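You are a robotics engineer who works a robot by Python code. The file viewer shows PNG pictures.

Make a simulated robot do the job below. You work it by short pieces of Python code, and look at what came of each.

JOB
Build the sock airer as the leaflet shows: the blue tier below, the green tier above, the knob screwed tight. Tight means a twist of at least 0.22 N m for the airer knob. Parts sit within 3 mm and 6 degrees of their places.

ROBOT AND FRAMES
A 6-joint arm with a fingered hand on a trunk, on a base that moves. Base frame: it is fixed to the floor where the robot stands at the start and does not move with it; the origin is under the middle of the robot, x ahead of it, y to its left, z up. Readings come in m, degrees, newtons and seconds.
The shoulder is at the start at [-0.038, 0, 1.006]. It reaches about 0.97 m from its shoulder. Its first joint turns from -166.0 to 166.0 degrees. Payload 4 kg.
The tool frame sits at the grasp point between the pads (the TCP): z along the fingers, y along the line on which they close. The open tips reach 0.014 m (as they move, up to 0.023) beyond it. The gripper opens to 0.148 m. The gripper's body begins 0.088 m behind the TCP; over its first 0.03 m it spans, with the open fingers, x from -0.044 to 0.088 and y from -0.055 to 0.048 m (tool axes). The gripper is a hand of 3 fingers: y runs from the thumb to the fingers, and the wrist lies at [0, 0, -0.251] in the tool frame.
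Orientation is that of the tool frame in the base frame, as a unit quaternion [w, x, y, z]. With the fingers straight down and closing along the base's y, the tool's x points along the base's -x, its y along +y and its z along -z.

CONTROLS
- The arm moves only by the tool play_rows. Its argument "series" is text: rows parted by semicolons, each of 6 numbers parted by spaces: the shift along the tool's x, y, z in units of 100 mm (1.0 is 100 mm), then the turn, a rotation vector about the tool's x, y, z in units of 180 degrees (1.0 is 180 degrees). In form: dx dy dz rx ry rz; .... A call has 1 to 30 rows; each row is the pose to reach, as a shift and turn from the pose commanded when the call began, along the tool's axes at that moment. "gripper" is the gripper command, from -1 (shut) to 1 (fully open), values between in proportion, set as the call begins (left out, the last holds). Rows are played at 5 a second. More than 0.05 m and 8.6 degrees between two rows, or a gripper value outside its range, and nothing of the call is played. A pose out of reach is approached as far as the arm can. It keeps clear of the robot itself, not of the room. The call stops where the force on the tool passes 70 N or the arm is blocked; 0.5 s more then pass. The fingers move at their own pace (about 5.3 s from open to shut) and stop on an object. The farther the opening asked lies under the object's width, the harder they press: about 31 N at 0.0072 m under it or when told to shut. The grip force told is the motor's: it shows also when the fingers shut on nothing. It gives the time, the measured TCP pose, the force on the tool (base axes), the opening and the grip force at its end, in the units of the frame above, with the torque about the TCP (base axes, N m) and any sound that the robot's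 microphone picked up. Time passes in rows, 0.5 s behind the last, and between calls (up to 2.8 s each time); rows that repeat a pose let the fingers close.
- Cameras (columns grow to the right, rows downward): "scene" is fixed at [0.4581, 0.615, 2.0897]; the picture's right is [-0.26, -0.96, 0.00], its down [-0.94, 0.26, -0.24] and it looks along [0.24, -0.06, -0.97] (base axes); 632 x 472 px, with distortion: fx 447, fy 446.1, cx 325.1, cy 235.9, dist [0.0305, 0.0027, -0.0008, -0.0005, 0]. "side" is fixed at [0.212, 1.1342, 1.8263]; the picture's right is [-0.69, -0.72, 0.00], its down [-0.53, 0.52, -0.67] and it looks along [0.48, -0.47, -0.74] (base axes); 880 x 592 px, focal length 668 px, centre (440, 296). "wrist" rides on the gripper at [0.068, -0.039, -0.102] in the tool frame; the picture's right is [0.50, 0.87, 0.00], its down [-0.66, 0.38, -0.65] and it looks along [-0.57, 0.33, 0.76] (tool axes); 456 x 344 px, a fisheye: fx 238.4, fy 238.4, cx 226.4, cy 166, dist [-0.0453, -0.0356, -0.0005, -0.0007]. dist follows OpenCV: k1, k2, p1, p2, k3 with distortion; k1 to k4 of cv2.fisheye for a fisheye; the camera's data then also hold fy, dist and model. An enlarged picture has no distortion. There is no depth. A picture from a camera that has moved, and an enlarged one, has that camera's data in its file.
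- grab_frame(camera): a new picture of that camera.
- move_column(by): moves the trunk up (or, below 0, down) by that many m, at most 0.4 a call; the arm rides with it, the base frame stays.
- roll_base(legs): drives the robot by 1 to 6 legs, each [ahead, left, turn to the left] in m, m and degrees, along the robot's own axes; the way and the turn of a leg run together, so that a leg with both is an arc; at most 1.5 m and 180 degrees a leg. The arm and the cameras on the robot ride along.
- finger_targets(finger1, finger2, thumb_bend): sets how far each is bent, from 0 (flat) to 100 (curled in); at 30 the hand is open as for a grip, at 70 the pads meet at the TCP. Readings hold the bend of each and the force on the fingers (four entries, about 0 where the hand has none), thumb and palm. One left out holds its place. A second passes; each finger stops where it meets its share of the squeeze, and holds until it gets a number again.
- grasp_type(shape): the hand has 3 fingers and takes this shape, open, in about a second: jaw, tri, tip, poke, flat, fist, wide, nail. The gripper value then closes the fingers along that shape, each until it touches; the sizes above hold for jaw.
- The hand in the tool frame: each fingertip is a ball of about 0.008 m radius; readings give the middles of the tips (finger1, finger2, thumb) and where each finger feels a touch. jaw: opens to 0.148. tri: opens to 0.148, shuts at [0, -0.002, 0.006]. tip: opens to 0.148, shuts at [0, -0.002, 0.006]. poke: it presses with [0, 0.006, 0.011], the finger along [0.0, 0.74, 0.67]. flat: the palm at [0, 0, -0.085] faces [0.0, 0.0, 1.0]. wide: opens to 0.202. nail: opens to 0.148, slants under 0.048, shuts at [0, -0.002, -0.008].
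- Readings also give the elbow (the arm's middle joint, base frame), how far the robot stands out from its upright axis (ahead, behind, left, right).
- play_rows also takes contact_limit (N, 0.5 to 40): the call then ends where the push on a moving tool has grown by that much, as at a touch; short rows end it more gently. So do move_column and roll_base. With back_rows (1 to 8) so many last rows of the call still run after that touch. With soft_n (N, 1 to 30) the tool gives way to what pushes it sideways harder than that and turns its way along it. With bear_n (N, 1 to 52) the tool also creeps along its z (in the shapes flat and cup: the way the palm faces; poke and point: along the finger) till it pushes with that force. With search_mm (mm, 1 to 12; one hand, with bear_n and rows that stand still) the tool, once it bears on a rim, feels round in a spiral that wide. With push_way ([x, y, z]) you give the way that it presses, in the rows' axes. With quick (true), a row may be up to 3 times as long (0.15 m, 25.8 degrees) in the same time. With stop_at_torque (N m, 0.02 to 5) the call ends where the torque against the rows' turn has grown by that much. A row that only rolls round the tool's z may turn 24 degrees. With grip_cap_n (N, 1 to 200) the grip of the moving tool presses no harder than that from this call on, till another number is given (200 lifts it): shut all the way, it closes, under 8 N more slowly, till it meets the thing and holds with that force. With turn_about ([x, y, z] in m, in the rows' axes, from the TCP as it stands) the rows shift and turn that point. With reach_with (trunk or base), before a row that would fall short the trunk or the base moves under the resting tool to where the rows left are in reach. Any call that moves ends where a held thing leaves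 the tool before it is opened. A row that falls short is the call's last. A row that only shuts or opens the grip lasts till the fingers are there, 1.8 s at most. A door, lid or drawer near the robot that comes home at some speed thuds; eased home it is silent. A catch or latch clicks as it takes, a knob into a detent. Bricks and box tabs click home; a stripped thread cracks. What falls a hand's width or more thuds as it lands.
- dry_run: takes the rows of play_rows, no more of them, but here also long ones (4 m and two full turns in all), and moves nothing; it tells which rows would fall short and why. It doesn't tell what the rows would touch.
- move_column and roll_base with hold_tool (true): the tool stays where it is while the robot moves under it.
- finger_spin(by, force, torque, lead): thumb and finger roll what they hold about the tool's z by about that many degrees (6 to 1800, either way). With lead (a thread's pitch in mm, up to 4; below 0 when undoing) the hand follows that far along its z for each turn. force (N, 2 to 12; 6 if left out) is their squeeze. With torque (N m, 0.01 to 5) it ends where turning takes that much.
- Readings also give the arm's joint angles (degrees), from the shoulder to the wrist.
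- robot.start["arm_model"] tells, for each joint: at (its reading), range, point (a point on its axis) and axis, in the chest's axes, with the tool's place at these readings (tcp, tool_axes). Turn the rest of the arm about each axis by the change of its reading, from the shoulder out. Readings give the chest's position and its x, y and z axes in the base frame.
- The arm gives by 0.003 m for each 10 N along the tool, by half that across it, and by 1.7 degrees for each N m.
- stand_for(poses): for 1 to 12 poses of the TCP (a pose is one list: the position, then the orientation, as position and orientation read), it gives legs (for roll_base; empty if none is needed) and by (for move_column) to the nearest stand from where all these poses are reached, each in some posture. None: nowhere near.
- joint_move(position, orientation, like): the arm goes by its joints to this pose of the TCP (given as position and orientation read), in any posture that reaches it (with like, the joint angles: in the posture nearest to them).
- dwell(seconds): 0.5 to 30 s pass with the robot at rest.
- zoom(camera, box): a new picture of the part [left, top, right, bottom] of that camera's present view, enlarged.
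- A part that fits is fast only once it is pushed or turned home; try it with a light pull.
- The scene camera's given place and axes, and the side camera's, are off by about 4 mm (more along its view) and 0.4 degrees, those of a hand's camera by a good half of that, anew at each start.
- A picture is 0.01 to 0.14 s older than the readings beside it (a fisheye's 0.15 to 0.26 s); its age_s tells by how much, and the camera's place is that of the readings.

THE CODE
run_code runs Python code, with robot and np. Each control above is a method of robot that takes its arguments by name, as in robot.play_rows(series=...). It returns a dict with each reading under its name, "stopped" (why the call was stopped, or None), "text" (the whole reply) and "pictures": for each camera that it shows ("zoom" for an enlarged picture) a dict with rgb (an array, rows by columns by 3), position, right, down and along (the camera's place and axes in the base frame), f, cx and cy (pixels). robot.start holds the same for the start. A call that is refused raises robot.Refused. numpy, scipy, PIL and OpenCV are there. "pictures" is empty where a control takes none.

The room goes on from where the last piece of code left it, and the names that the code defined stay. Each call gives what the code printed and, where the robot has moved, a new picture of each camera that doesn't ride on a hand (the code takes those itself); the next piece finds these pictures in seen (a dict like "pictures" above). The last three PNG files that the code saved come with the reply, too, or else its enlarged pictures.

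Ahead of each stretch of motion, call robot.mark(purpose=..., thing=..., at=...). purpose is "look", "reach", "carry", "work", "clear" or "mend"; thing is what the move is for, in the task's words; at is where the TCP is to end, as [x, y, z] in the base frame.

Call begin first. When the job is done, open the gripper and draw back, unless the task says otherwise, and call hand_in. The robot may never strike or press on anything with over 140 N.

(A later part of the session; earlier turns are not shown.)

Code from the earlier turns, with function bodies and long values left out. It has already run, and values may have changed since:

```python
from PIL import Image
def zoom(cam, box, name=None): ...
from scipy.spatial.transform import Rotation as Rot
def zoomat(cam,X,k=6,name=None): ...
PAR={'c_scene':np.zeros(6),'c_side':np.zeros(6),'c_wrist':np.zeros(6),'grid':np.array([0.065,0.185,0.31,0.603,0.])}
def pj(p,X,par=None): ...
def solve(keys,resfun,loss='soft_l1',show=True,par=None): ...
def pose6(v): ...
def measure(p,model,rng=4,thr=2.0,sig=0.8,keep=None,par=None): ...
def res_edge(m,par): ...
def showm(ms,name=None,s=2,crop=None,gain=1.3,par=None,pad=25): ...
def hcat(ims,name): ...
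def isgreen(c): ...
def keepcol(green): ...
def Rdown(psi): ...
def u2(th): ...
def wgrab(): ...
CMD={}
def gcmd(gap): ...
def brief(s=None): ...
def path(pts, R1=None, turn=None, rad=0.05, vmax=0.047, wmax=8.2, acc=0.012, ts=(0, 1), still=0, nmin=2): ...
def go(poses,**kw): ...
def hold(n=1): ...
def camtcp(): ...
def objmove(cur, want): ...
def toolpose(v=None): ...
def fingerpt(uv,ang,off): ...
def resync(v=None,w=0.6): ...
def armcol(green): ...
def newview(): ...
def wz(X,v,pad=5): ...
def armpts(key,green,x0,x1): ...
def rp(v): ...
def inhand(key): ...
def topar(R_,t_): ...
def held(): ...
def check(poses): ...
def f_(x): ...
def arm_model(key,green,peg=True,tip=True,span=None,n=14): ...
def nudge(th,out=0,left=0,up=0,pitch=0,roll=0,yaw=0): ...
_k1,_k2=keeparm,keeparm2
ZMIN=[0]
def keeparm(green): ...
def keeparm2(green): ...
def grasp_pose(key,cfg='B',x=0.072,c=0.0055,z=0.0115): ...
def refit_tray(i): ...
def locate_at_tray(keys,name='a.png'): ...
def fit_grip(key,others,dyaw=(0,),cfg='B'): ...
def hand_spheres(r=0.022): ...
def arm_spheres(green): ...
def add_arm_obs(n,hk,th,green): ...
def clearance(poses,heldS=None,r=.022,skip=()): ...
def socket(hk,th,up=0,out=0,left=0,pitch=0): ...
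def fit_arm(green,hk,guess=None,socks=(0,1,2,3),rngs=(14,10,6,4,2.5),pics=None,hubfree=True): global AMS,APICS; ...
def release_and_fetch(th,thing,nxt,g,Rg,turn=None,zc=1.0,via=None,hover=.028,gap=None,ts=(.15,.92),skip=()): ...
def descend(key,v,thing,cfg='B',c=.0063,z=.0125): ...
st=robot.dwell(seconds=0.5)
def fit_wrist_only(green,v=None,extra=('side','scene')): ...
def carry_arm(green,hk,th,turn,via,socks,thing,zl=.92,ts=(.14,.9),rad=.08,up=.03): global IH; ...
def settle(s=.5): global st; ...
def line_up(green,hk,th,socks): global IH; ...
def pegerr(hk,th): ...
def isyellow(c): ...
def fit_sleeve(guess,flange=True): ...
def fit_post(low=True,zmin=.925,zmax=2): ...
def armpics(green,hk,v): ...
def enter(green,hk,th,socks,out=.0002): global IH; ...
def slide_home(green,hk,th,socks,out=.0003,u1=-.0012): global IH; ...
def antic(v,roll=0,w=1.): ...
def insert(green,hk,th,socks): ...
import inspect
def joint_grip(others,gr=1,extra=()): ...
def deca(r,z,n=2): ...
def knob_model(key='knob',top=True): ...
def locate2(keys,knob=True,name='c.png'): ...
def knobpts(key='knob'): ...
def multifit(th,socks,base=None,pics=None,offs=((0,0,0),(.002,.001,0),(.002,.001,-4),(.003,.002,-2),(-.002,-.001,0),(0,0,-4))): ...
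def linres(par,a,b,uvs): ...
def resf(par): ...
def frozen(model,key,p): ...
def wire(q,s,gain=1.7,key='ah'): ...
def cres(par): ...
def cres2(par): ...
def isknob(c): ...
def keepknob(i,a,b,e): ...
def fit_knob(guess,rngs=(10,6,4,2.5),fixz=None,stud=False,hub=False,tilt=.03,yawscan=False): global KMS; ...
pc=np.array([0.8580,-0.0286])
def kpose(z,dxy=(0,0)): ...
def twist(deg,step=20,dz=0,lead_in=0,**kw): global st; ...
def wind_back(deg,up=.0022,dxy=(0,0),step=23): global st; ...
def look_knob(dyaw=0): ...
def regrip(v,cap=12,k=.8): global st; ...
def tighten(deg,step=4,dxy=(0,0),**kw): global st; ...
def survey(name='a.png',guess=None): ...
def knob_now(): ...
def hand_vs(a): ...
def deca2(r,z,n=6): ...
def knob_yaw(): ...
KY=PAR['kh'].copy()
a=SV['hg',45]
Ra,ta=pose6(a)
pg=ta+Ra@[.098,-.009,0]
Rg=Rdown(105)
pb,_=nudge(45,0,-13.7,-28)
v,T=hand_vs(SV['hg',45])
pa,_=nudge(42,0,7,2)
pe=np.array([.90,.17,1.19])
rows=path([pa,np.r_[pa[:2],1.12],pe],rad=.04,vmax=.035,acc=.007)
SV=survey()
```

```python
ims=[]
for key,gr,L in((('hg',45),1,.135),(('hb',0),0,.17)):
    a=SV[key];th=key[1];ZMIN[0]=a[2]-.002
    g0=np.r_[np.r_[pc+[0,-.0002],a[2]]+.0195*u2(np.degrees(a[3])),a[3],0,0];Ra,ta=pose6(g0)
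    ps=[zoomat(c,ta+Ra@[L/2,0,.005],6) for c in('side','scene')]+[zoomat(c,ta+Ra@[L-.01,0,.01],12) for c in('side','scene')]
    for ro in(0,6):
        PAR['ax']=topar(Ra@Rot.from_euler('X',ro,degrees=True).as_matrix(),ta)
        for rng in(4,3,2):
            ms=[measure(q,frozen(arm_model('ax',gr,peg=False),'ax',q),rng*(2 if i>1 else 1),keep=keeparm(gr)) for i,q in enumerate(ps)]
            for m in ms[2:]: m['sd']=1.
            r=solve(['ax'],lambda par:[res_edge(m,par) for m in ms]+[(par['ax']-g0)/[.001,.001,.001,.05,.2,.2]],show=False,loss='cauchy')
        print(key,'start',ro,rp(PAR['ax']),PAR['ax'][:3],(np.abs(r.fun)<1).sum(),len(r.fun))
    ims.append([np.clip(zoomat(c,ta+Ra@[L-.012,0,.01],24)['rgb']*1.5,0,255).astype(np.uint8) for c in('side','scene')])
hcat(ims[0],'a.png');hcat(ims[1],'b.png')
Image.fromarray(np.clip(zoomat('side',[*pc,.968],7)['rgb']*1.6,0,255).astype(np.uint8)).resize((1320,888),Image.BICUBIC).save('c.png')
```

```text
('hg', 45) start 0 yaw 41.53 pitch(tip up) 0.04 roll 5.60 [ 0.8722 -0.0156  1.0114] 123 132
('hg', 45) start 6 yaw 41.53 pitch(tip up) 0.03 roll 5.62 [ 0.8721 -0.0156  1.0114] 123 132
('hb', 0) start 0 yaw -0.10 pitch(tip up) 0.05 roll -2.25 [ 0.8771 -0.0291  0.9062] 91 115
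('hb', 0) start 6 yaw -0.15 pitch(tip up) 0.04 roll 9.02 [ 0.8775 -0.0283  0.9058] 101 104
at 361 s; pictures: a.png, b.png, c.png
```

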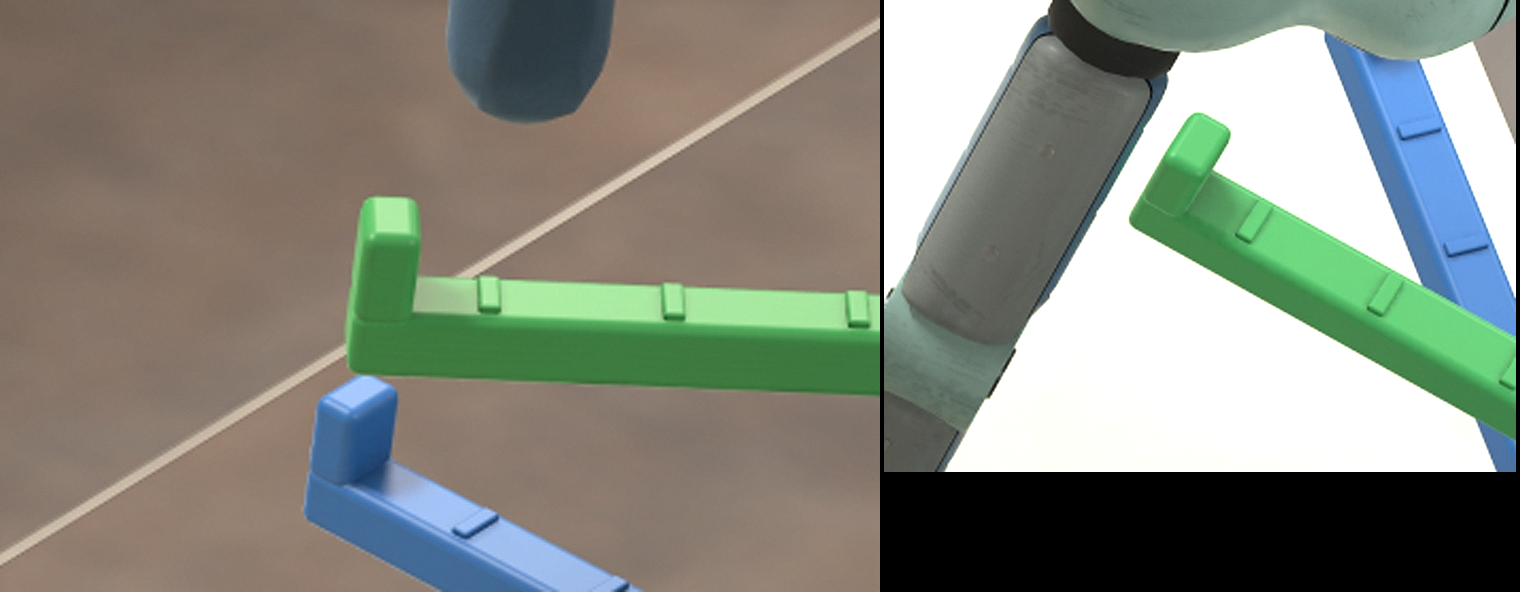

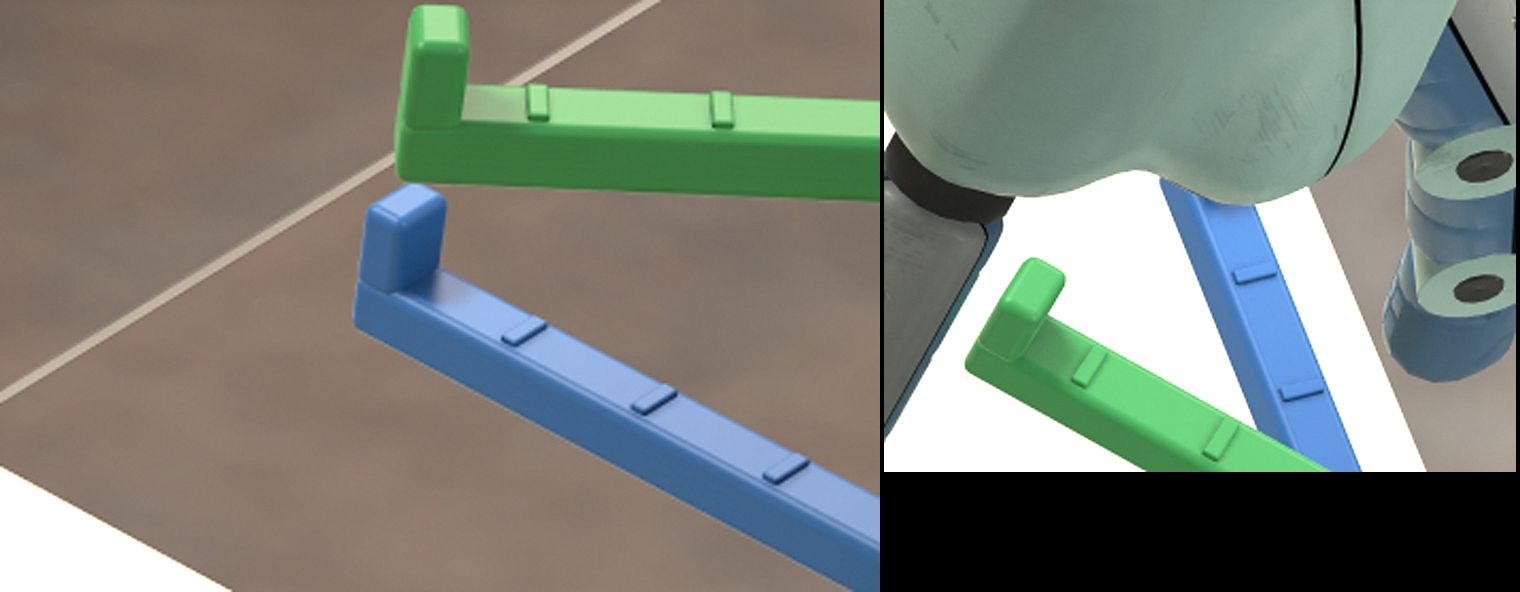

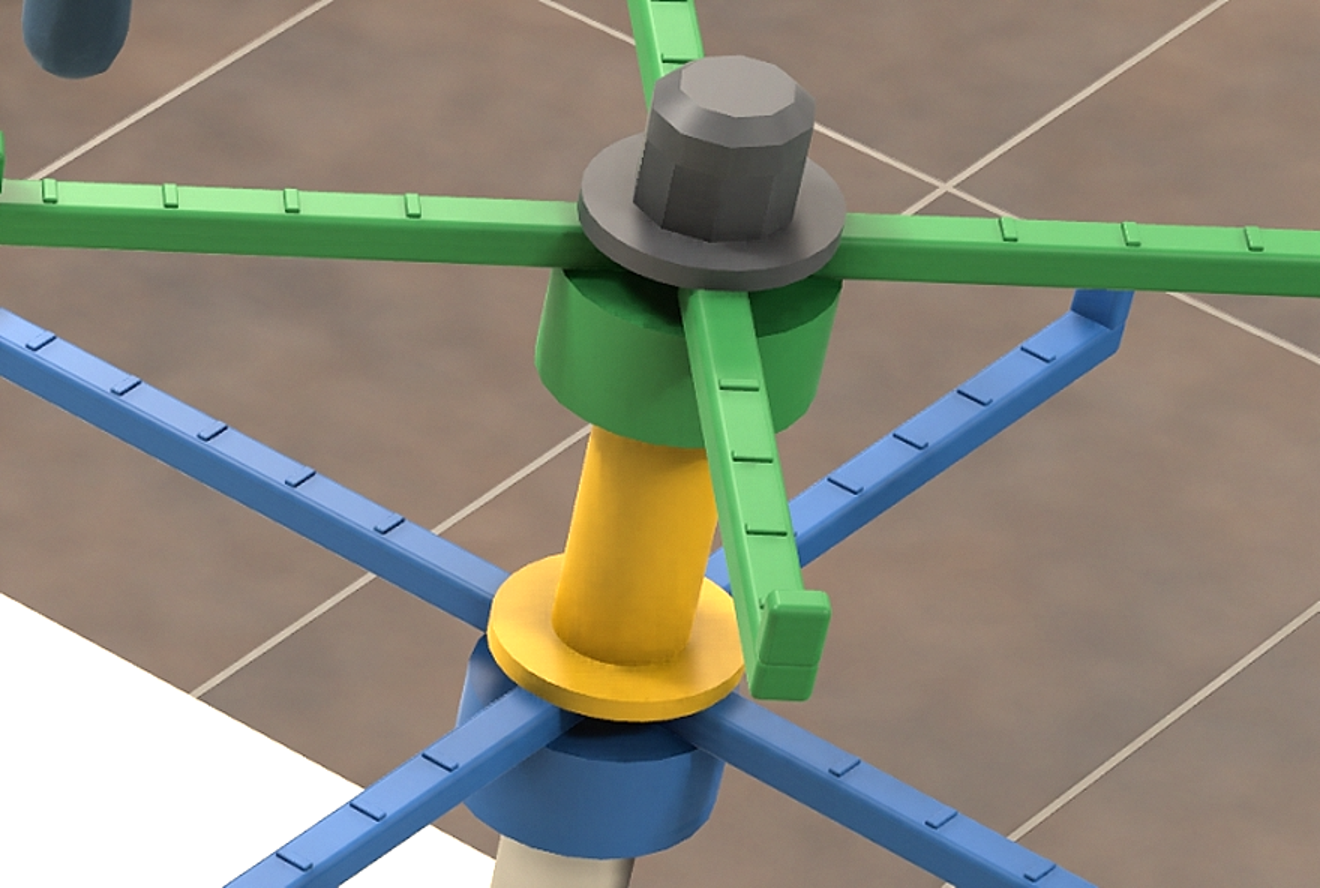

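```python
def rollscan(key,gr,rolls=(-3,0,2,4,6,9),show=(0,6)):
    L=.135 if gr else .17;a=SV[key];ZMIN[0]=0
    g0=np.r_[np.r_[pc+[0,-.0002],a[2]]+.0195*u2(np.degrees(a[3])),a[3],0,0];Ra,ta=pose6(g0)
    ps=[zoomat(c,ta+Ra@[L/2,0,.005],6) for c in('side','scene')]+[zoomat(c,ta+Ra@[L-.015,0,.01],18) for c in('side','scene')];out=[]
    for ro in rolls:
        Rn=Ra@Rot.from_euler('X',ro,degrees=True).as_matrix();PAR['ax']=topar(Rn,ta+Ra@[0,.005*np.radians(ro),0])
        for rng in(5,4,3):
            ms=[measure(q,frozen(arm_model('ax',gr,peg=False),'ax',q),rng*(2.5 if i>1 else 1),keep=keepcol(gr),sig=(2 if i>1 else .8),thr=1) for i,q in enumerate(ps)]
            for m in ms[2:]: m['sd']=1.5
            r=solve(['ax'],lambda par:[res_edge(m,par) for m in ms]+[(par['ax']-g0)/[.001,.001,.001,.05,.2,.2],[Rot.from_matrix(Rn.T@pose6(par['ax'])[0]).as_rotvec()[0]/3e-3]*400],show=False,loss='cauchy')
        print(key,ro,rp(PAR['ax']),PAR['ax'][:3],round(r.cost,1),sum(len(m['idx']) for m in ms))
        if ro in show:
            row=[]
            for m in ms[2:]:
                c=pj(m['p'],(ta+Ra@[L-.015,0,.011])[None],PAR)[0];row.append(showm([m],None,2.2,[c[0]-160,c[1]-120,c[0]+160,c[1]+120],gain=1.2))
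            out.append(row)
    return out
o=rollscan(('hg',45),1);hcat(o[0],'a.png');hcat(o[1],'b.png')
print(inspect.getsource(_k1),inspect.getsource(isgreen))
```

```text
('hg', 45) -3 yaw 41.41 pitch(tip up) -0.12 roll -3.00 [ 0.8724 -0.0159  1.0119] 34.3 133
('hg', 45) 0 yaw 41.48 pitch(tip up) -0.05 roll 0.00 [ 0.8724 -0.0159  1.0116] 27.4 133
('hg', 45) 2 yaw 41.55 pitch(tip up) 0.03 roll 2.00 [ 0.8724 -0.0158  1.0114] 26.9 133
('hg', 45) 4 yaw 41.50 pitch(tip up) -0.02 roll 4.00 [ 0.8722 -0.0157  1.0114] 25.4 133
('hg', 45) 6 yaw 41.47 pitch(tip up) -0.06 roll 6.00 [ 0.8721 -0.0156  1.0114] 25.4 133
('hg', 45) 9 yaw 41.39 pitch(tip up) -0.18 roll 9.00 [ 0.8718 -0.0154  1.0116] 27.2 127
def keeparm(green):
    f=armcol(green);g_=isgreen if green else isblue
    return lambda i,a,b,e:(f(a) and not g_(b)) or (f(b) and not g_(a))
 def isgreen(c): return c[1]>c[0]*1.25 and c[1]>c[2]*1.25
at 361 s; pictures: a.png, b.png
```

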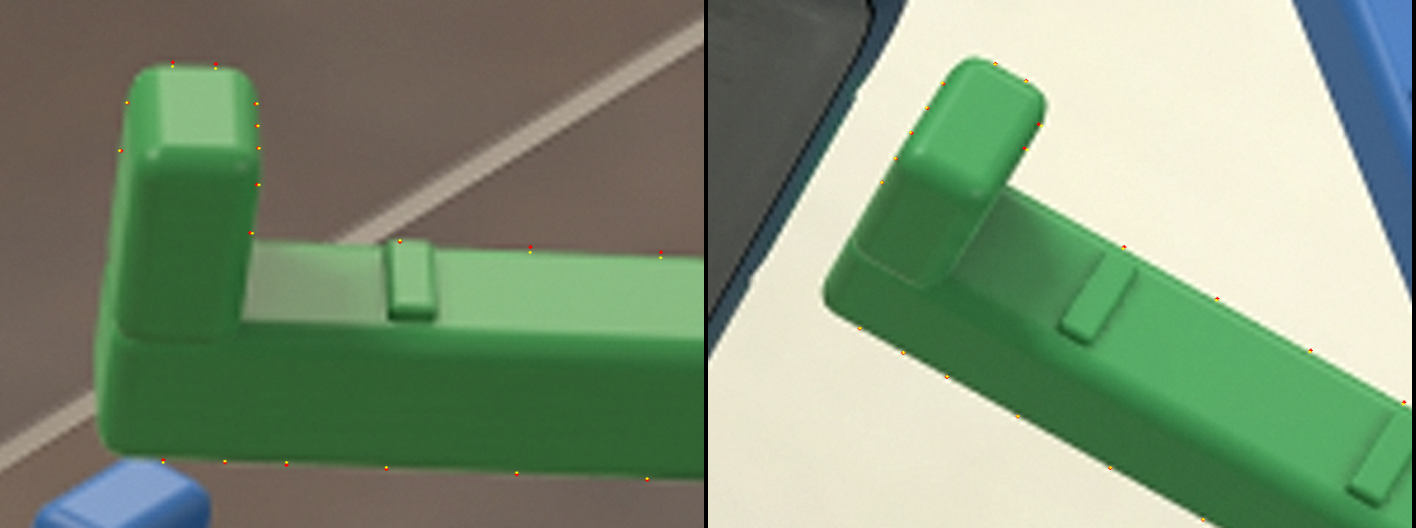

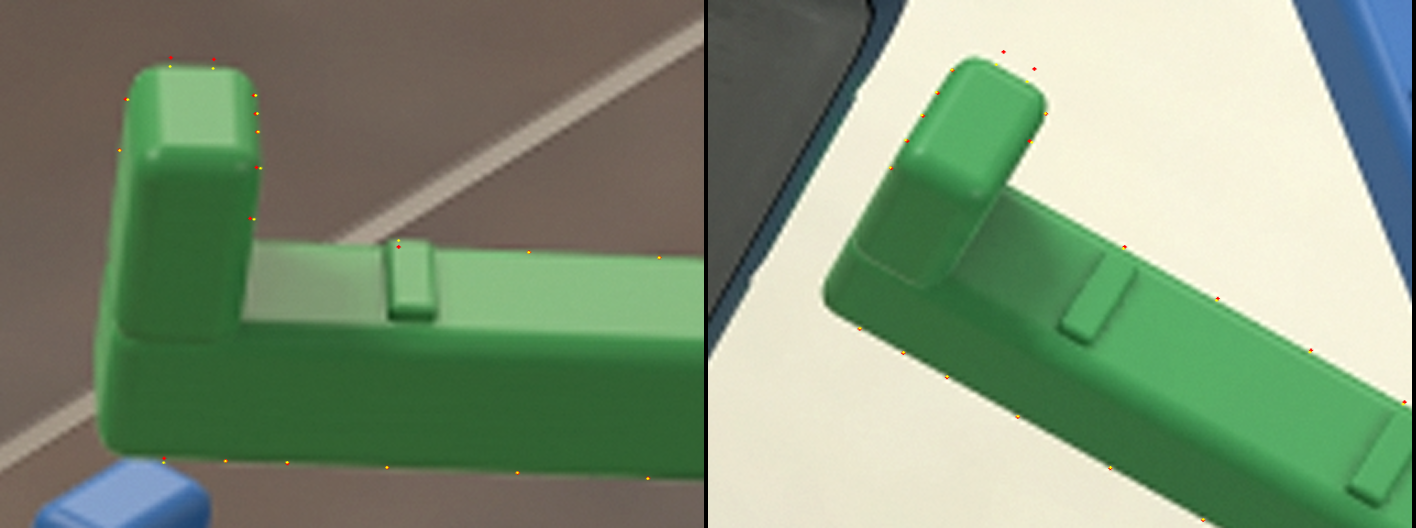

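Request:
hand_in()

```text
Handed in.
```

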